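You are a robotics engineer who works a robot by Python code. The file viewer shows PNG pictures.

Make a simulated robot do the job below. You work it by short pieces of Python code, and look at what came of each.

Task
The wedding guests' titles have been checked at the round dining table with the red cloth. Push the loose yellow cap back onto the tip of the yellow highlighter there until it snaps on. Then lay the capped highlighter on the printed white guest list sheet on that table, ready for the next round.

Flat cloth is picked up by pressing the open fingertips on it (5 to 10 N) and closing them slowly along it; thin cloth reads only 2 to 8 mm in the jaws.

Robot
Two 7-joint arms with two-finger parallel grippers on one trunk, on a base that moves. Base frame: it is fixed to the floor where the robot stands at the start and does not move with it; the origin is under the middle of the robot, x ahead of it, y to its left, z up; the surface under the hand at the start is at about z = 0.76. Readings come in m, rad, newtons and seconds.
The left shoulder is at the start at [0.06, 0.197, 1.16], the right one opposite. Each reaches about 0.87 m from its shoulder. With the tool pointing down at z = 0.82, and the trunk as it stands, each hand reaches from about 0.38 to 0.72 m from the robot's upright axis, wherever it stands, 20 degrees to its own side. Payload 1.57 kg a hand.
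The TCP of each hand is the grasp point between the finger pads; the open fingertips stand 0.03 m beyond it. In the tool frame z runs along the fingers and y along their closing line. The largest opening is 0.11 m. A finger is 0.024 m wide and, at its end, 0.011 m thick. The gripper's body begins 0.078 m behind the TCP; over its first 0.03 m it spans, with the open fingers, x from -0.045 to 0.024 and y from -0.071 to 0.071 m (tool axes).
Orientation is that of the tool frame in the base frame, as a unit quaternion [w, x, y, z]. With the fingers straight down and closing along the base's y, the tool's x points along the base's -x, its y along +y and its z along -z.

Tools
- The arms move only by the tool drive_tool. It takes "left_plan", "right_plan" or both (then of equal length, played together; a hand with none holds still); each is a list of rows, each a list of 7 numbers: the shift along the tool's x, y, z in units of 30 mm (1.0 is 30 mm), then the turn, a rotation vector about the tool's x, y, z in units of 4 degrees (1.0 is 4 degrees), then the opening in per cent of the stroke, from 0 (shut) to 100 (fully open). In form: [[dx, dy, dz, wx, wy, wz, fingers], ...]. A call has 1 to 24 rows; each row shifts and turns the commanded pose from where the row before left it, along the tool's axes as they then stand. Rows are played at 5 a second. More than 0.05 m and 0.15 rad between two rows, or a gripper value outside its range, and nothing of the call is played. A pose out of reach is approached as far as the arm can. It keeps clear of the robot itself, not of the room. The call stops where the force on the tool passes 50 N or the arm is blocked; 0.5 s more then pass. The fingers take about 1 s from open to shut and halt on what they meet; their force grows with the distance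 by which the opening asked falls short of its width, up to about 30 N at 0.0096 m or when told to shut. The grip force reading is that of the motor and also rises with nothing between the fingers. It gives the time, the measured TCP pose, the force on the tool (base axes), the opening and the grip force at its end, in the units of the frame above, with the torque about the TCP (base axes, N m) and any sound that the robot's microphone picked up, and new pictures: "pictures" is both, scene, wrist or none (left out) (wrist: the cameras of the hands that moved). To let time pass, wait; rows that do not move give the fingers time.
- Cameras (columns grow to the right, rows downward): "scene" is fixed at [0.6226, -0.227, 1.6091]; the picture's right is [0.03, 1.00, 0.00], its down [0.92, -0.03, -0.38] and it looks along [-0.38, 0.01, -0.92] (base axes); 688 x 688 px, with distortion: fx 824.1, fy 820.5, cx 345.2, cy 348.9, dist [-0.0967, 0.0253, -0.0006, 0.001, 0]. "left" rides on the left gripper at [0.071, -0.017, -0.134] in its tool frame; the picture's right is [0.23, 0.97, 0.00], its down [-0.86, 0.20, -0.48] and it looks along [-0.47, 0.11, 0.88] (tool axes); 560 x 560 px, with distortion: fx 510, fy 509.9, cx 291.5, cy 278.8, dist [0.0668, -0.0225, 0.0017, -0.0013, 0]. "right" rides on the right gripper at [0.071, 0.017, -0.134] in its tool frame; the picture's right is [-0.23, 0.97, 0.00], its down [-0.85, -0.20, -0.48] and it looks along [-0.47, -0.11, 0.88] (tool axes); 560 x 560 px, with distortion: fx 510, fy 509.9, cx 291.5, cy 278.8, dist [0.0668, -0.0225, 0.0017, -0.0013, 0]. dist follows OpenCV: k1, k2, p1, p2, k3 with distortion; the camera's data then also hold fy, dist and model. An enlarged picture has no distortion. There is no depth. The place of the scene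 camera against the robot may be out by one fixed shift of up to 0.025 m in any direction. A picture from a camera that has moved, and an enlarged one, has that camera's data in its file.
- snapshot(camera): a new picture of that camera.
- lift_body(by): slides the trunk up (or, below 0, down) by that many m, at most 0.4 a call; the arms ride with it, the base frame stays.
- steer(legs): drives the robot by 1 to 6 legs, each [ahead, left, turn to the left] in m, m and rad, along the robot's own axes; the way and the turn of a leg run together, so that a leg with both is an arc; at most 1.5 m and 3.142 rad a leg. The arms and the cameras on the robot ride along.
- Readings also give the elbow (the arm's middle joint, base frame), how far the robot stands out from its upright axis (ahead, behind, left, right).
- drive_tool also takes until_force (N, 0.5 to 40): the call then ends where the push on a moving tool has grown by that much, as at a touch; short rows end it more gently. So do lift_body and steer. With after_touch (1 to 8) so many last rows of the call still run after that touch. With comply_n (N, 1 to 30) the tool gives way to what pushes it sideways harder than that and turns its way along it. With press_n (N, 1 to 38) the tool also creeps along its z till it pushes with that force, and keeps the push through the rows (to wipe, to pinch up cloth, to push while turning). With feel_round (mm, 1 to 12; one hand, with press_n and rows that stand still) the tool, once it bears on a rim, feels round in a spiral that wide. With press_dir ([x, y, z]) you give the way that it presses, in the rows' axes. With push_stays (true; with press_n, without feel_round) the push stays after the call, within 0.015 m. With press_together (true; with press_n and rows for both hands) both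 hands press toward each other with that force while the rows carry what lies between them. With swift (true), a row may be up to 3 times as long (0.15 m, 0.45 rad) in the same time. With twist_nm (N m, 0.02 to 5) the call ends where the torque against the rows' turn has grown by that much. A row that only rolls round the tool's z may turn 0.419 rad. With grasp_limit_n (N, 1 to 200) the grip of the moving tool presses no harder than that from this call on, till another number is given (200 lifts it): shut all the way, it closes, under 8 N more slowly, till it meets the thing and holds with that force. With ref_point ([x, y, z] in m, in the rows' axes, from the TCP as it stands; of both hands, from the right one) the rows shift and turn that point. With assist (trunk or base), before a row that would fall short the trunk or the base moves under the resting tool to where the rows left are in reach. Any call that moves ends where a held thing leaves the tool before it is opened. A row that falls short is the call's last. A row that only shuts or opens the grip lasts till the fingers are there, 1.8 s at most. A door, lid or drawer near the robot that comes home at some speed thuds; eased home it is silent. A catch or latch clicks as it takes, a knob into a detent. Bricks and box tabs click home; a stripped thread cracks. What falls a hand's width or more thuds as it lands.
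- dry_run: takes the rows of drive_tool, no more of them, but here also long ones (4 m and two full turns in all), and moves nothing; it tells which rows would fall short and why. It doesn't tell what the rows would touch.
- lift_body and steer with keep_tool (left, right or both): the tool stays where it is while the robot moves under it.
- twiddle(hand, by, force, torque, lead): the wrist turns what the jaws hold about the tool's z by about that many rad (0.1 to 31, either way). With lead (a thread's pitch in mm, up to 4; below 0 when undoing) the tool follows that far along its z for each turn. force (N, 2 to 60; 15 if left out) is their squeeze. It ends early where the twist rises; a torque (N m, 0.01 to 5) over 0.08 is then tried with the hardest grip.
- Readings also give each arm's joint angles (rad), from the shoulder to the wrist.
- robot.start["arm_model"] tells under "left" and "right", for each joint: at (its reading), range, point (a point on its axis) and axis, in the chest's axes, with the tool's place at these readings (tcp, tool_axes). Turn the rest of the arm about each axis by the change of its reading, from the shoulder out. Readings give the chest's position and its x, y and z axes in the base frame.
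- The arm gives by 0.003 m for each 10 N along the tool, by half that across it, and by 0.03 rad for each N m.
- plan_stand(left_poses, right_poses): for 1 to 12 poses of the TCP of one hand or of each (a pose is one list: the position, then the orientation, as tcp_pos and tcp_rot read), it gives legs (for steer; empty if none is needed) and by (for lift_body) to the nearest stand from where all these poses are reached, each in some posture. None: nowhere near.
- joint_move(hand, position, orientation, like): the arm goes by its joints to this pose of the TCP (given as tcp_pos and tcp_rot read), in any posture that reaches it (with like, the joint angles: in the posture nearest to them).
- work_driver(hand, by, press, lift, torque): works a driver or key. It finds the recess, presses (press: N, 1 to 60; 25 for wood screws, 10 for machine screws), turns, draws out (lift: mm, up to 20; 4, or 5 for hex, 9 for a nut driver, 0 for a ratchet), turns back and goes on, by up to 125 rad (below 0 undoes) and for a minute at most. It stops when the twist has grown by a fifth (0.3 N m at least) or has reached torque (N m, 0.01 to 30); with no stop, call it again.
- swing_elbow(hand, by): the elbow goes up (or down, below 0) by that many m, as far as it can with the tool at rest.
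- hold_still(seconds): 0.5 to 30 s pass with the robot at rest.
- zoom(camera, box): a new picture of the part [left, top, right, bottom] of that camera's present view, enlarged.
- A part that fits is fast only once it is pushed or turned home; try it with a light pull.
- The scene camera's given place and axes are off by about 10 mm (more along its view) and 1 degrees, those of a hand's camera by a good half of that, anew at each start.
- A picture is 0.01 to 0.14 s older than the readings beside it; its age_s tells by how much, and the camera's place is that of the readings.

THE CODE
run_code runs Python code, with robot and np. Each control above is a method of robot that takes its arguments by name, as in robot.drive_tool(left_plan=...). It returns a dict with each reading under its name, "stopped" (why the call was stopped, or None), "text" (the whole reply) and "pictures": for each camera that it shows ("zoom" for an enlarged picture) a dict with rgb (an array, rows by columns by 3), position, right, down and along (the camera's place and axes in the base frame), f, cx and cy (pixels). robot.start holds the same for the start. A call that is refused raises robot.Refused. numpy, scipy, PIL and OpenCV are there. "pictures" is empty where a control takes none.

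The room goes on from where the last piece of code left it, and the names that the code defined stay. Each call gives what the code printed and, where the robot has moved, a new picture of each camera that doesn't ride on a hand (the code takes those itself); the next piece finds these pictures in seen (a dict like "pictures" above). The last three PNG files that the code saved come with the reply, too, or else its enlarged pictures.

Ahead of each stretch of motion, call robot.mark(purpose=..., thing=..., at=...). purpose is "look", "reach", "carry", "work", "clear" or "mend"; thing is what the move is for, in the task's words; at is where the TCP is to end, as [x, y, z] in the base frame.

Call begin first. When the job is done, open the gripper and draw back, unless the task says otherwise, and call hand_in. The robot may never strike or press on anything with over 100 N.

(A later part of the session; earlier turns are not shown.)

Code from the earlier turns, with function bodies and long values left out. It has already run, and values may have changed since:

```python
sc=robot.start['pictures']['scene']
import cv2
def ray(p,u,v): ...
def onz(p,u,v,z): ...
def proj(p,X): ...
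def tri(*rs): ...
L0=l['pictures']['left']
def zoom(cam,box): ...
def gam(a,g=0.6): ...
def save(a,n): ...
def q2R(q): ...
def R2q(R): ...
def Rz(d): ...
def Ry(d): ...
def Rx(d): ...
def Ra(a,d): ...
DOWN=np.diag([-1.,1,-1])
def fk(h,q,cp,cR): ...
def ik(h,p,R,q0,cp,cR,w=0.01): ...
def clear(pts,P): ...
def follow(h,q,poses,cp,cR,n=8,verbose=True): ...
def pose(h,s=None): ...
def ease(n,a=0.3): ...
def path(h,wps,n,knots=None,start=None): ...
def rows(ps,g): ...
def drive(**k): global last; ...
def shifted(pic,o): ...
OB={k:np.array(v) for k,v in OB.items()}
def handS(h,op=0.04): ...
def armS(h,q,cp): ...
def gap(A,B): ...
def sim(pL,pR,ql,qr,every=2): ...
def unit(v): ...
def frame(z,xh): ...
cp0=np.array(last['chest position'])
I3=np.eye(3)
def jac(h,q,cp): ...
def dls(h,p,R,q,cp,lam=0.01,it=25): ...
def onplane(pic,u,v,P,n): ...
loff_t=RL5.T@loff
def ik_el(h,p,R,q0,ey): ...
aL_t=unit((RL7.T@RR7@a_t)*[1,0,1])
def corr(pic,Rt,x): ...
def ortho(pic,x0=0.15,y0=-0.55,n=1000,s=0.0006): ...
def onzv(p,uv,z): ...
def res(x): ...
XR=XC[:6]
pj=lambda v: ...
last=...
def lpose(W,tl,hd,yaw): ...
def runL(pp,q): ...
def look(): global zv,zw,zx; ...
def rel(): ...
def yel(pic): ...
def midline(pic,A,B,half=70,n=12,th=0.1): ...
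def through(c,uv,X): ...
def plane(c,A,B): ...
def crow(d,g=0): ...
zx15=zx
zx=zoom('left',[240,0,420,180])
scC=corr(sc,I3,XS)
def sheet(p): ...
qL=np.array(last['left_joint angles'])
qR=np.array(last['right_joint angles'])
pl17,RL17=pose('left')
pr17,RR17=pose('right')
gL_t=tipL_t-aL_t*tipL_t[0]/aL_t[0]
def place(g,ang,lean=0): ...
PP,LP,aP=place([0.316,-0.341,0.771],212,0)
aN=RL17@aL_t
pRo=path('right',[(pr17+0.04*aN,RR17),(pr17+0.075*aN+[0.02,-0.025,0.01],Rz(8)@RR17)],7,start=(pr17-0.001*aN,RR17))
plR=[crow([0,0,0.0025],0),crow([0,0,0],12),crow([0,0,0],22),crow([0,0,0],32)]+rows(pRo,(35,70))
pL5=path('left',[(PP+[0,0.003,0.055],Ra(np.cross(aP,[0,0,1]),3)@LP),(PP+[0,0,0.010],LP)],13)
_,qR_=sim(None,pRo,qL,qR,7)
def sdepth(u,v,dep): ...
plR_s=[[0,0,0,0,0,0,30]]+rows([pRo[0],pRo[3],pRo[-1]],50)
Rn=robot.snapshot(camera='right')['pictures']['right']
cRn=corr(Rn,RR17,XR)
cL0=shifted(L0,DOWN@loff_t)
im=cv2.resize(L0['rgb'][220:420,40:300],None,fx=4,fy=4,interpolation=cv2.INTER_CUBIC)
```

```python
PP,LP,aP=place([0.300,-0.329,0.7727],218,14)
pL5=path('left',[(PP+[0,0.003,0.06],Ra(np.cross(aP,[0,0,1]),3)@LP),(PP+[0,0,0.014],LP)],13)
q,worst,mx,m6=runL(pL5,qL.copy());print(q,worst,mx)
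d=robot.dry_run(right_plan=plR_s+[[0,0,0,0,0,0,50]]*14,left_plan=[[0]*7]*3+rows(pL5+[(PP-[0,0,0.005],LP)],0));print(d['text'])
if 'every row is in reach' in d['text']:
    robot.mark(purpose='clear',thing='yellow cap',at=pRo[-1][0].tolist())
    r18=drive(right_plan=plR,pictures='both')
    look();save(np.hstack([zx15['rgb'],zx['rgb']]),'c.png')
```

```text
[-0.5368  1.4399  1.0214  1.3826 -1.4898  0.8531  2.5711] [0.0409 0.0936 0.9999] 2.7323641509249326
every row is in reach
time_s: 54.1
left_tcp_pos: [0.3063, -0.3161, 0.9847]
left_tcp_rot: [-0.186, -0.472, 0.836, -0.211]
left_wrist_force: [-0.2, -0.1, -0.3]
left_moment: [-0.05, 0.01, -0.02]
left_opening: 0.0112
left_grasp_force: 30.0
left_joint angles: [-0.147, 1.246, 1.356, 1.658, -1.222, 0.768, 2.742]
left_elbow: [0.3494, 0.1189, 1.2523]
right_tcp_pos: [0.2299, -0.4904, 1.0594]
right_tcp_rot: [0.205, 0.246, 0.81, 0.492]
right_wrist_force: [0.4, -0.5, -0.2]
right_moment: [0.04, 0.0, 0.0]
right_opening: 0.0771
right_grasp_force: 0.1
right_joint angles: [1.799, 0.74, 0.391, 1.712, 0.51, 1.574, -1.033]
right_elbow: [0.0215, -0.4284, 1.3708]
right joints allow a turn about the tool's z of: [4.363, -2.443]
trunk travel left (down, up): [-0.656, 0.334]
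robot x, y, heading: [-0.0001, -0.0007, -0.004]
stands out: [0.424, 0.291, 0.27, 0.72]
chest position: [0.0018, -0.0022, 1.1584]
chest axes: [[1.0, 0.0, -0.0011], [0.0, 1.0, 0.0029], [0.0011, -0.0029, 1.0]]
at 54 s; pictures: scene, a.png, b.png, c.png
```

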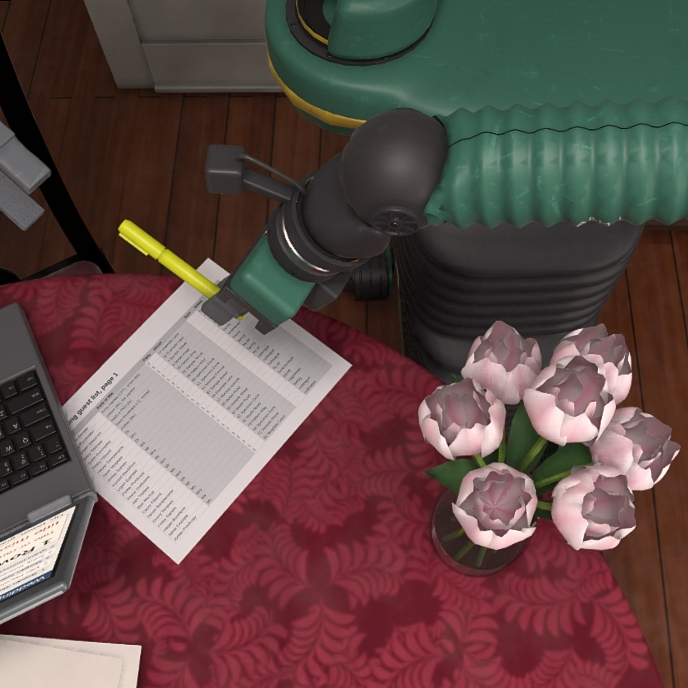

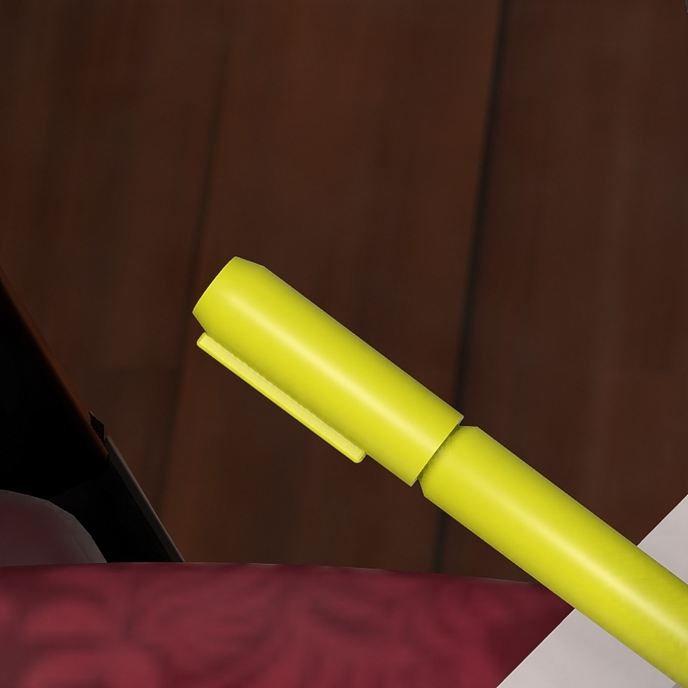

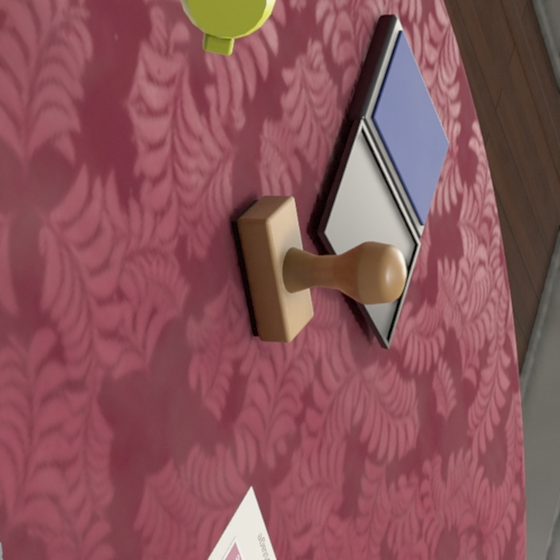

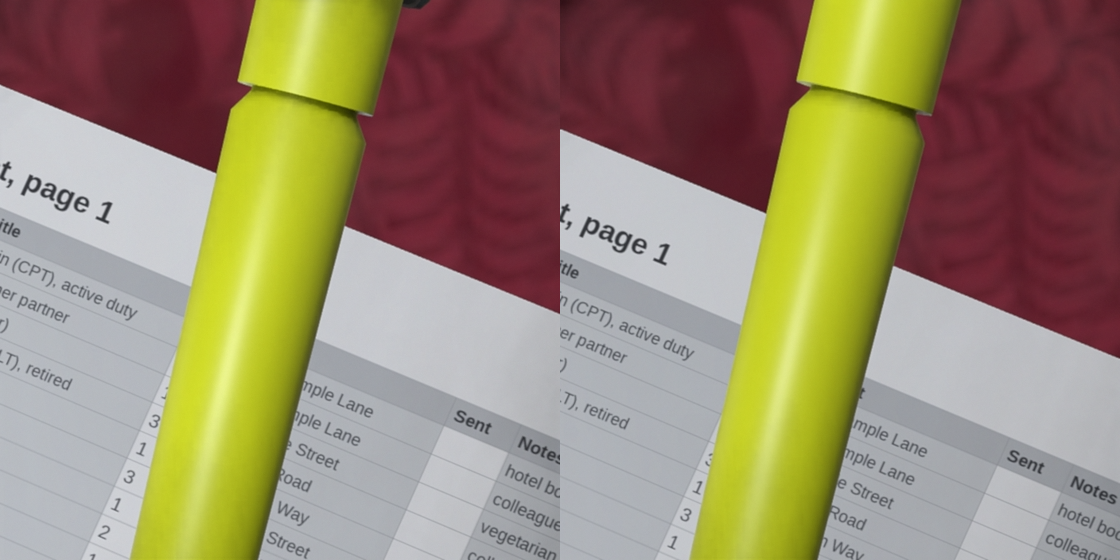

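```python
LP=Ra(np.cross(aP,[0,0,1]),-2)@LP;PP=np.array([0.300,-0.329,0.7727])-LP@gL_t;print(LP@aL_t,PP)
pL5=path('left',[(PP+[0,0.003,0.06],Ra(np.cross(aP,[0,0,1]),4)@LP),(PP+[0,0,0.012],LP)],13)
q,worst,mx,m6=runL(pL5,np.array(last['left_joint angles']));print(q,worst,mx)
d=robot.dry_run(left_plan=rows(pL5+[(PP-[0,0,0.005],LP)],0));print(d['text'])
if 'every row is in reach' in d['text']:
    robot.mark(purpose='carry',thing='capped highlighter',at=PP.tolist())
    r19=drive(left_plan=rows(pL5,0),pictures='both');save(r19['pictures']['left'],'a.png')
    A=armS('left',np.array(last['left_joint angles']),cp0);print({k:round(gap(A[:-8],o),3) for k,o in OB.items()})
    save(zoom('scene',[140,240,360,460]),'b.png')
```

```text
[-0.7875 -0.6153 -0.0349] [ 0.2977 -0.3243  0.7933]
[-0.5651  1.4363  1.0068  1.3692 -1.4998  0.8744  2.5879] [0.0465 0.0887 0.9999] 2.737948320731251
every row is in reach
time_s: 57.8
left_tcp_pos: [0.2979, -0.3263, 0.8067]
left_tcp_rot: [0.017, -0.316, 0.94, -0.126]
left_wrist_force: [-0.3, -0.1, 0.2]
left_moment: [-0.01, 0.03, 0.01]
left_opening: 0.0112
left_grasp_force: 29.8
left_joint angles: [-0.454, 1.707, 1.381, 1.379, -1.855, 1.173, 2.559]
left_elbow: [0.3202, 0.0289, 1.1131]
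right_tcp_pos: [0.2302, -0.4908, 1.0593]
right_tcp_rot: [0.205, 0.246, 0.81, 0.491]
right_wrist_force: [0.0, -0.9, -0.2]
right_moment: [-0.02, -0.03, 0.03]
right_opening: 0.0771
right_grasp_force: 0.1
right_joint angles: [1.805, 0.74, 0.4, 1.712, 0.508, 1.573, -1.03]
right_elbow: [0.0199, -0.4269, 1.3675]
left joints allow a turn about the tool's z of: [0.349, -0.524]
trunk travel left (down, up): [-0.656, 0.334]
robot x, y, heading: [-0.0001, -0.0007, -0.004]
stands out: [0.386, 0.291, 0.283, 0.72]
chest position: [0.0009, -0.0035, 1.1592]
chest axes: [[1.0, 0.0, -0.0012], [0.0, 1.0, 0.0033], [0.0012, -0.0033, 1.0]]
{'flowers': 0.019, 'laptop': 0.16, 'chest': 0.081, 'chair': 0.369}
at 58 s; pictures: scene, a.png, b.png
```

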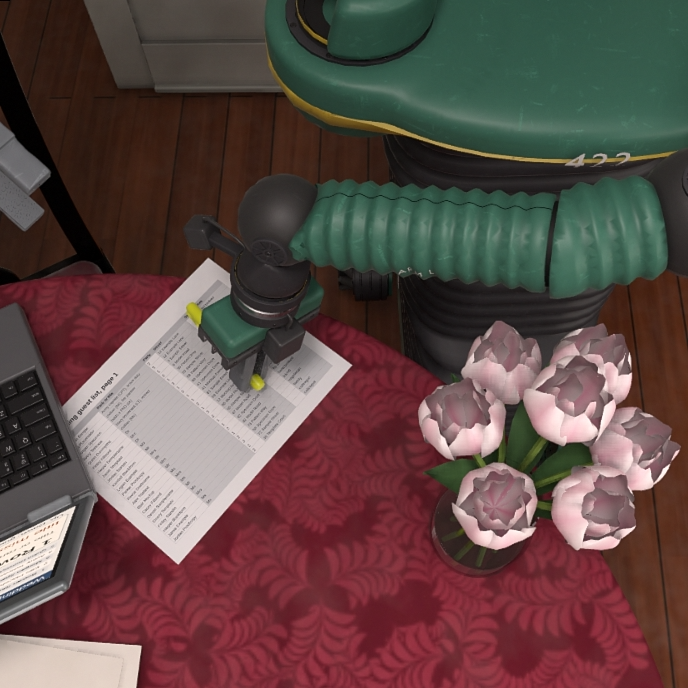

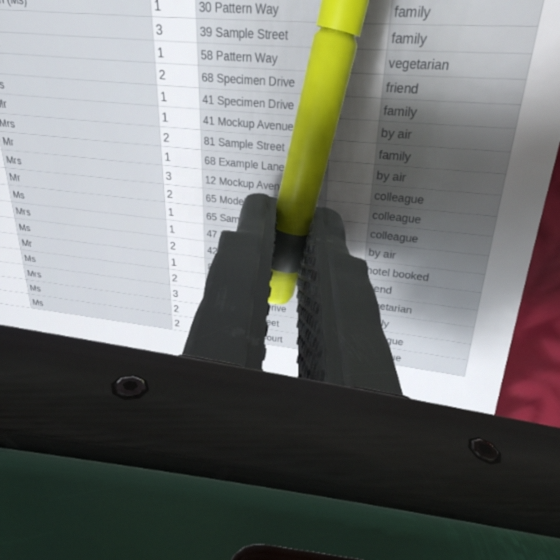

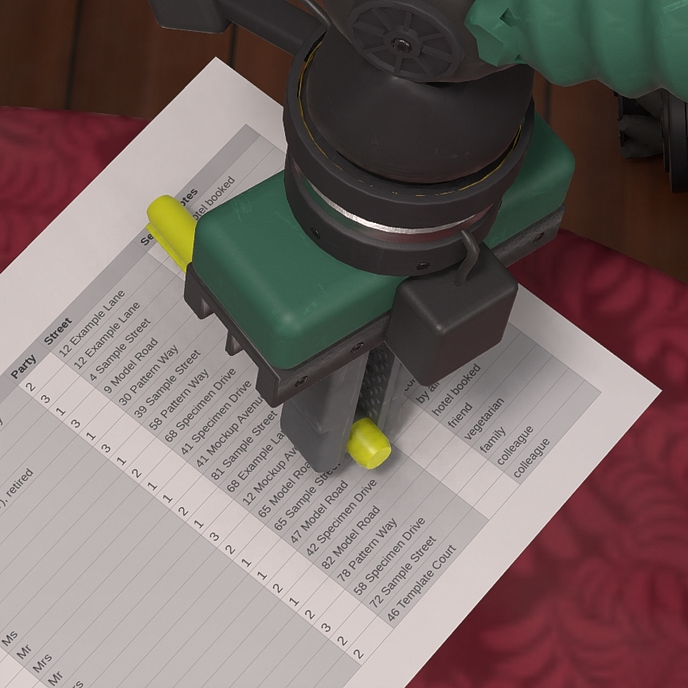

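```python
p19,R19=pose('left')
zs_=np.cumsum([0.004,0.004,0.002,0.0015,0.001,0.001,0.001,0.001,0.001,0.001,0.001])
pp=[(p19,R19)]+[(p19-[min(0.002,z*0.25),0,z],R19) for z in zs_]
d=robot.dry_run(left_plan=rows(pp,0));print(d['text'])
r20=drive(left_plan=rows(pp,0),until_force=2,pictures='both');save(r20['pictures']['left'],'a.png')
A=armS('left',np.array(last['left_joint angles']),cp0);print({k:round(gap(A[:-8],o),3) for k,o in OB.items()})
p20,R20=pose('left');print(p20+R20@gL_t,p20+R20@(gL_t+0.103*aL_t))
zx=zoom('left',[240,0,420,180]);save(np.hstack([zx15['rgb'],zx['rgb']]),'c.png')
```

```text
every row is in reach
time_s: 59.8
left_tcp_pos: [0.2972, -0.326, 0.7946]
left_tcp_rot: [0.016, -0.316, 0.94, -0.126]
left_wrist_force: [-0.1, -0.1, -0.1]
left_moment: [0.0, -0.01, -0.03]
left_opening: 0.0112
left_grasp_force: 29.8
left_joint angles: [-0.459, 1.724, 1.367, 1.368, -1.871, 1.157, 2.562]
left_elbow: [0.3207, 0.0317, 1.1082]
right_tcp_pos: [0.2301, -0.4909, 1.059]
right_tcp_rot: [0.205, 0.246, 0.81, 0.491]
right_wrist_force: [-0.1, -0.2, 0.1]
right_moment: [-0.01, -0.03, -0.01]
right_opening: 0.0771
right_grasp_force: 0.0
right_joint angles: [1.805, 0.742, 0.4, 1.712, 0.508, 1.571, -1.03]
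right_elbow: [0.0196, -0.427, 1.3675]
left joints allow a turn about the tool's z of: [0.349, -0.524]
trunk travel left (down, up): [-0.655, 0.335]
robot x, y, heading: [-0.0001, -0.0007, -0.004]
stands out: [0.384, 0.291, 0.283, 0.72]
chest position: [0.0008, -0.0035, 1.1592]
chest axes: [[1.0, 0.0, -0.001], [0.0, 1.0, 0.0033], [0.001, -0.0033, 1.0]]
stopped in row 7 (left hand): the force on the tool changed by as much as was asked; the commanded pose now lies on the row's line, as far along as the tool got
{'flowers': 0.018, 'laptop': 0.16, 'chest': 0.075, 'chair': 0.368}
[ 0.2995 -0.3308  0.7741] [ 0.2185 -0.3943  0.7704]
at 60 s; pictures: scene, a.png, c.png
```

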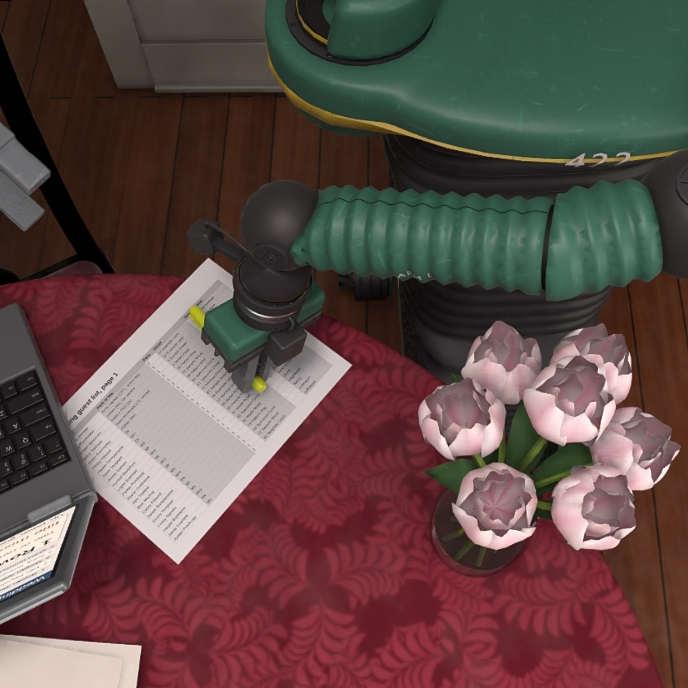

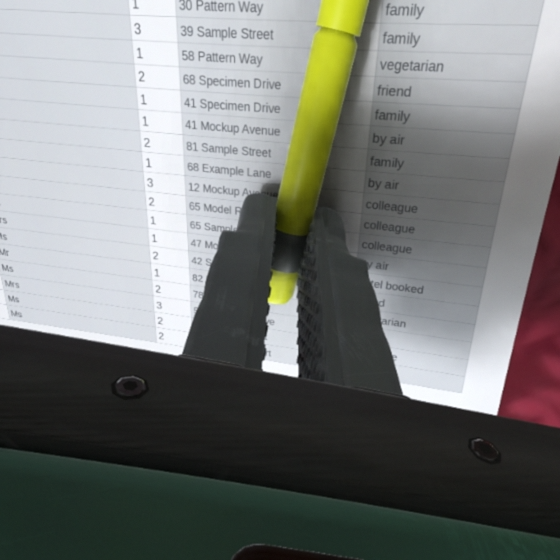

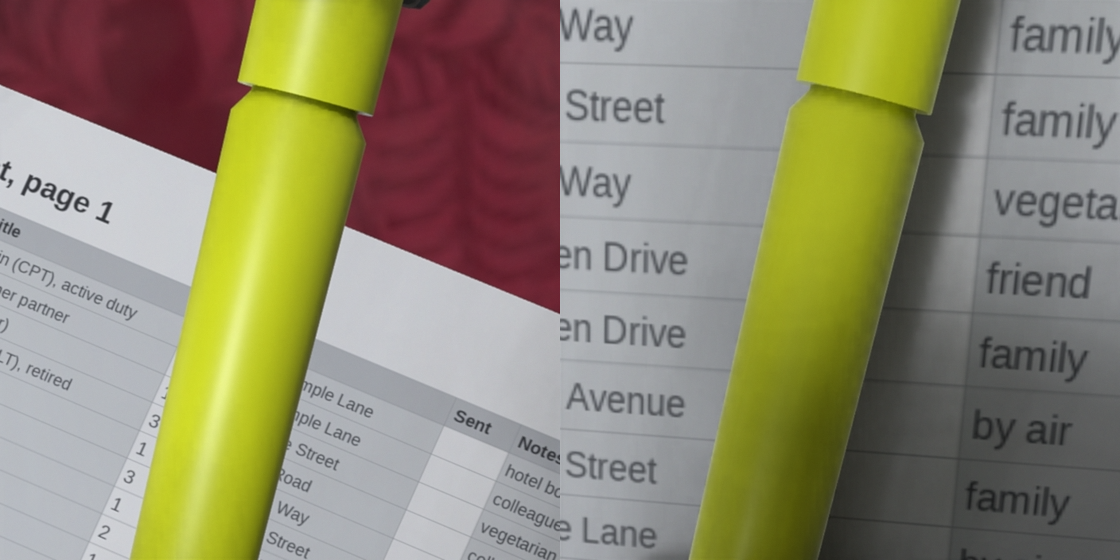

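```python
up=R20[:,1]*np.sign(R20[2,1])
pp=[(p20,R20)]+[(p20+up*a+[0,0,b],R20) for a,b in((0.0005,0.0003),(0.001,0.0006),(0.0015,0.0009),(0.002,0.0012))]
robot.mark(purpose='clear',thing='capped highlighter',at=(p20+[-0.01,0.025,0.12]).tolist())
r21=drive(left_plan=rows(pp,[11,14,17,20]),pictures='both');save(r21['pictures']['left'],'a.png')
save(zoom('scene',[140,240,360,460]),'b.png')
```

```text
time_s: 61.0
left_tcp_pos: [0.2967, -0.3271, 0.7944]
left_tcp_rot: [0.016, -0.316, 0.94, -0.125]
left_wrist_force: [0.5, -0.3, 0.5]
left_moment: [0.01, -0.02, 0.0]
left_opening: 0.0216
left_grasp_force: 0.1
left_joint angles: [-0.464, 1.723, 1.37, 1.356, -1.862, 1.157, 2.553]
left_elbow: [0.3182, 0.0273, 1.1061]
right_tcp_pos: [0.2301, -0.4908, 1.0591]
right_tcp_rot: [0.205, 0.246, 0.81, 0.491]
right_wrist_force: [0.1, -0.7, -0.9]
right_moment: [0.01, 0.0, -0.01]
right_opening: 0.0771
right_grasp_force: 0.1
right_joint angles: [1.805, 0.742, 0.4, 1.712, 0.508, 1.571, -1.03]
right_elbow: [0.0196, -0.427, 1.3675]
left joints allow a turn about the tool's z of: [0.175, -0.524]
trunk travel left (down, up): [-0.655, 0.335]
robot x, y, heading: [-0.0001, -0.0007, -0.004]
stands out: [0.383, 0.291, 0.284, 0.72]
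chest position: [0.0008, -0.0035, 1.1592]
chest axes: [[1.0, 0.0, -0.001], [0.0, 1.0, 0.0033], [0.001, -0.0033, 1.0]]
at 61 s; pictures: scene, a.png, b.png
```

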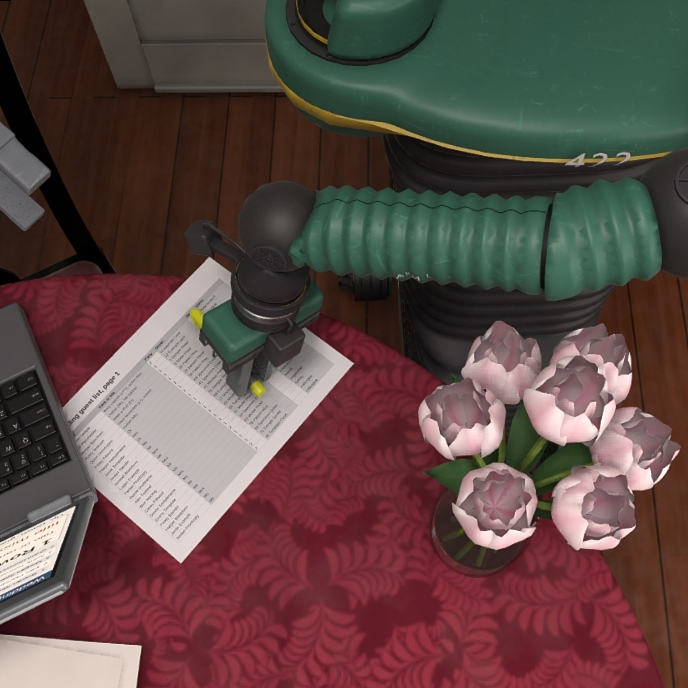

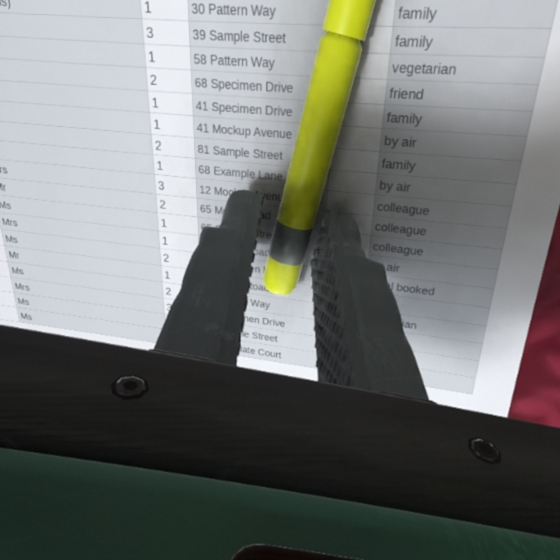

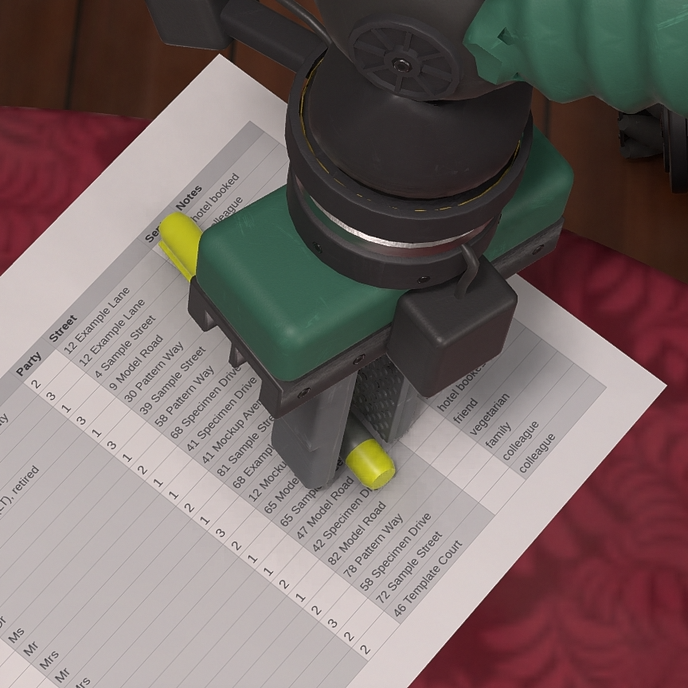

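```python
p21,R21=pose('left');qL=np.array(last['left_joint angles']);opts=[]
for dp,roll in(((0,0,0.13),0),((-0.015,0.01,0.13),0),((-0.015,0.02,0.13),0),((-0.01,0.01,0.13),-15),((-0.025,0.03,0.13),-10)):
    pp=path('left',[(p21+[0,0.001,0.03],R21),(p21+dp,Rz(roll)@R21)],9)
    q,worst,mx,m6=runL(pp,qL.copy());A=armS('left',q,cp0);opts.append(pp)
    print(dp,roll,q.round(2),fk('left',q,cp0,I3)[2][3],worst,gap(A,OB['flowers']),gap(A,armS('right',np.array(last['right_joint angles']),cp0)),robot.dry_run(left_plan=rows(pp,[20,20,24,32,42,52,60,66,70]))['text'][:140])
```

```text
(0, 0, 0.13) 0 [-0.43  1.53  1.52  1.44 -1.7   1.34  2.54] [0.3278 0.0334 1.1715] [0.0189 0.0762 0.9999] 0.05247019696247793 0.07342857739006085 every row is in reach
(-0.015, 0.01, 0.13) 0 [-0.41  1.53  1.52  1.52 -1.71  1.35  2.61] [0.3312 0.0393 1.1729] [0.0189 0.0734 0.9999] 0.05511511690461543 0.08625990604547183 every row is in reach
(-0.015, 0.02, 0.13) 0 [-0.38  1.53  1.52  1.57 -1.71  1.35  2.62] [0.336  0.048  1.1737] [0.0189 0.0703 1.    ] 0.05494309250069351 0.09592089401591918 every row is in reach
(-0.01, 0.01, 0.13) -15 [-0.38  1.54  1.53  1.5  -1.66  1.31  2.29] [0.3361 0.0478 1.1697] [0.0189 0.0763 0.9999] 0.04907735651383757 0.10409363856165742 every row is in reach
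(-0.025, 0.03, 0.13) -10 [-0.34  1.53  1.52  1.64 -1.69  1.33  2.47] [0.3422 0.06   1.173 ] [0.019  0.0682 1.    ] 0.05517846126225742 0.10044856972843236 every row is in reach
at 61 s; pictures: scene
```

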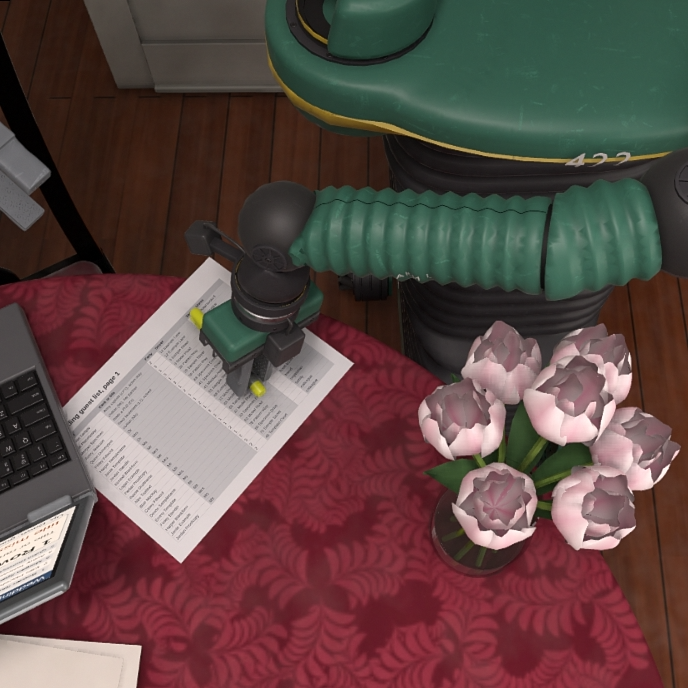

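```python
pp=opts[2]
robot.mark(purpose='clear',thing='capped highlighter',at=pp[-1][0].tolist())
r22=drive(left_plan=rows(pp,[20,20,24,32,42,52,60,66,70]),pictures='both');save(r22['pictures']['left'],'a.png')
save(zoom('scene',[160,280,300,420]),'b.png')
sF=r22['pictures']['scene']
for nm,(y0,y1,x0,x1) in dict(flowers=(330,580,415,685),laptop=(330,620,0,60),sheet=(440,560,110,260)).items():
    a=cv2.cvtColor(sc['rgb'][y0:y1,x0:x1],cv2.COLOR_RGB2GRAY).astype(np.float32);b=cv2.cvtColor(sF['rgb'][y0:y1,x0:x1],cv2.COLOR_RGB2GRAY).astype(np.float32)
    print(nm,cv2.phaseCorrelate(a,b))
```

```text
time_s: 63.1
left_tcp_pos: [0.2823, -0.3058, 0.9254]
left_tcp_rot: [0.016, -0.315, 0.941, -0.125]
left_wrist_force: [0.4, 0.9, 0.2]
left_moment: [0.0, 0.01, 0.04]
left_opening: 0.0769
left_grasp_force: 0.1
left_joint angles: [-0.37, 1.515, 1.522, 1.585, -1.709, 1.351, 2.627]
left_elbow: [0.3357, 0.0529, 1.1771]
right_tcp_pos: [0.2301, -0.4909, 1.059]
right_tcp_rot: [0.205, 0.246, 0.81, 0.491]
right_wrist_force: [0.6, -0.3, 0.3]
right_moment: [0.01, -0.04, 0.02]
right_opening: 0.0771
right_grasp_force: 0.1
right_joint angles: [1.805, 0.742, 0.4, 1.712, 0.506, 1.571, -1.03]
right_elbow: [0.0196, -0.427, 1.3675]
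left joints allow a turn about the tool's z of: [5.585, -0.349]
trunk travel left (down, up): [-0.655, 0.335]
robot x, y, heading: [-0.0001, -0.0007, -0.004]
stands out: [0.402, 0.291, 0.281, 0.72]
chest position: [0.0008, -0.0035, 1.1594]
chest axes: [[1.0, 0.0, -0.0011], [0.0, 1.0, 0.0032], [0.0011, -0.0032, 1.0]]
flowers ((-0.007805896706543081, -0.0039947773621520355), 0.9935007236056858)
laptop ((0.0017363514260111401, -0.009566582491686404), 0.9334797494543924)
sheet ((1.5011452561836478, -0.6193533059719982), 0.9449674593607584)
at 63 s; pictures: scene, a.png, b.png
```

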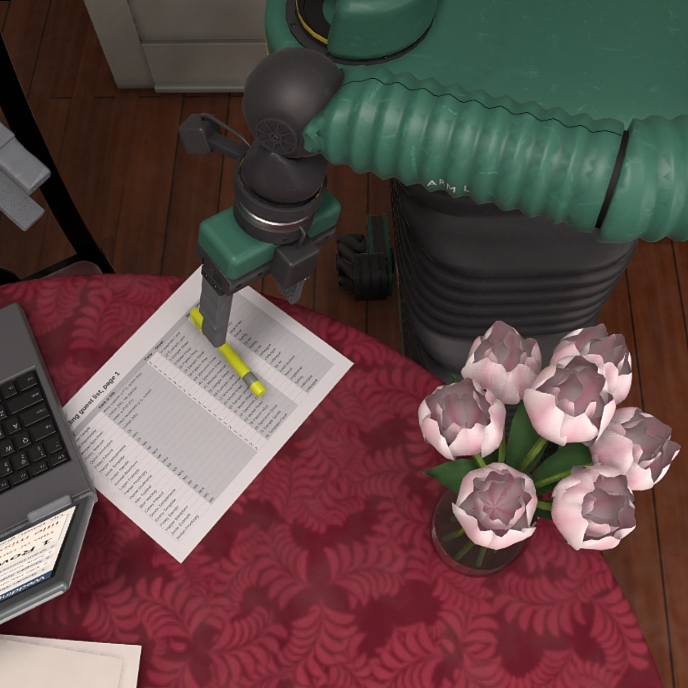

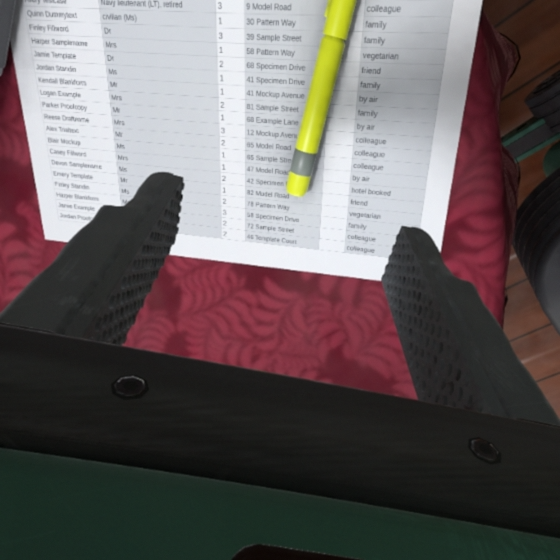

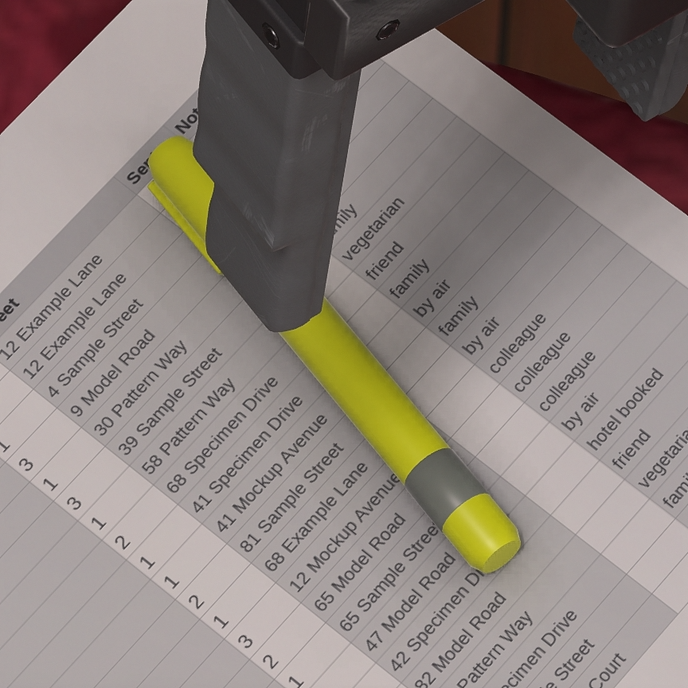

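```python
save(zoom('left',[285,0,385,100]),'a.png')
```

```text
at 63 s; pictures: a.png
```

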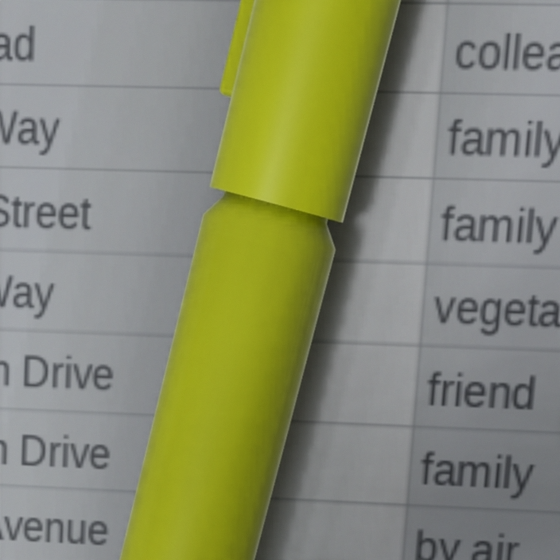

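Request:
hand_in()

```text
Handed in.
```

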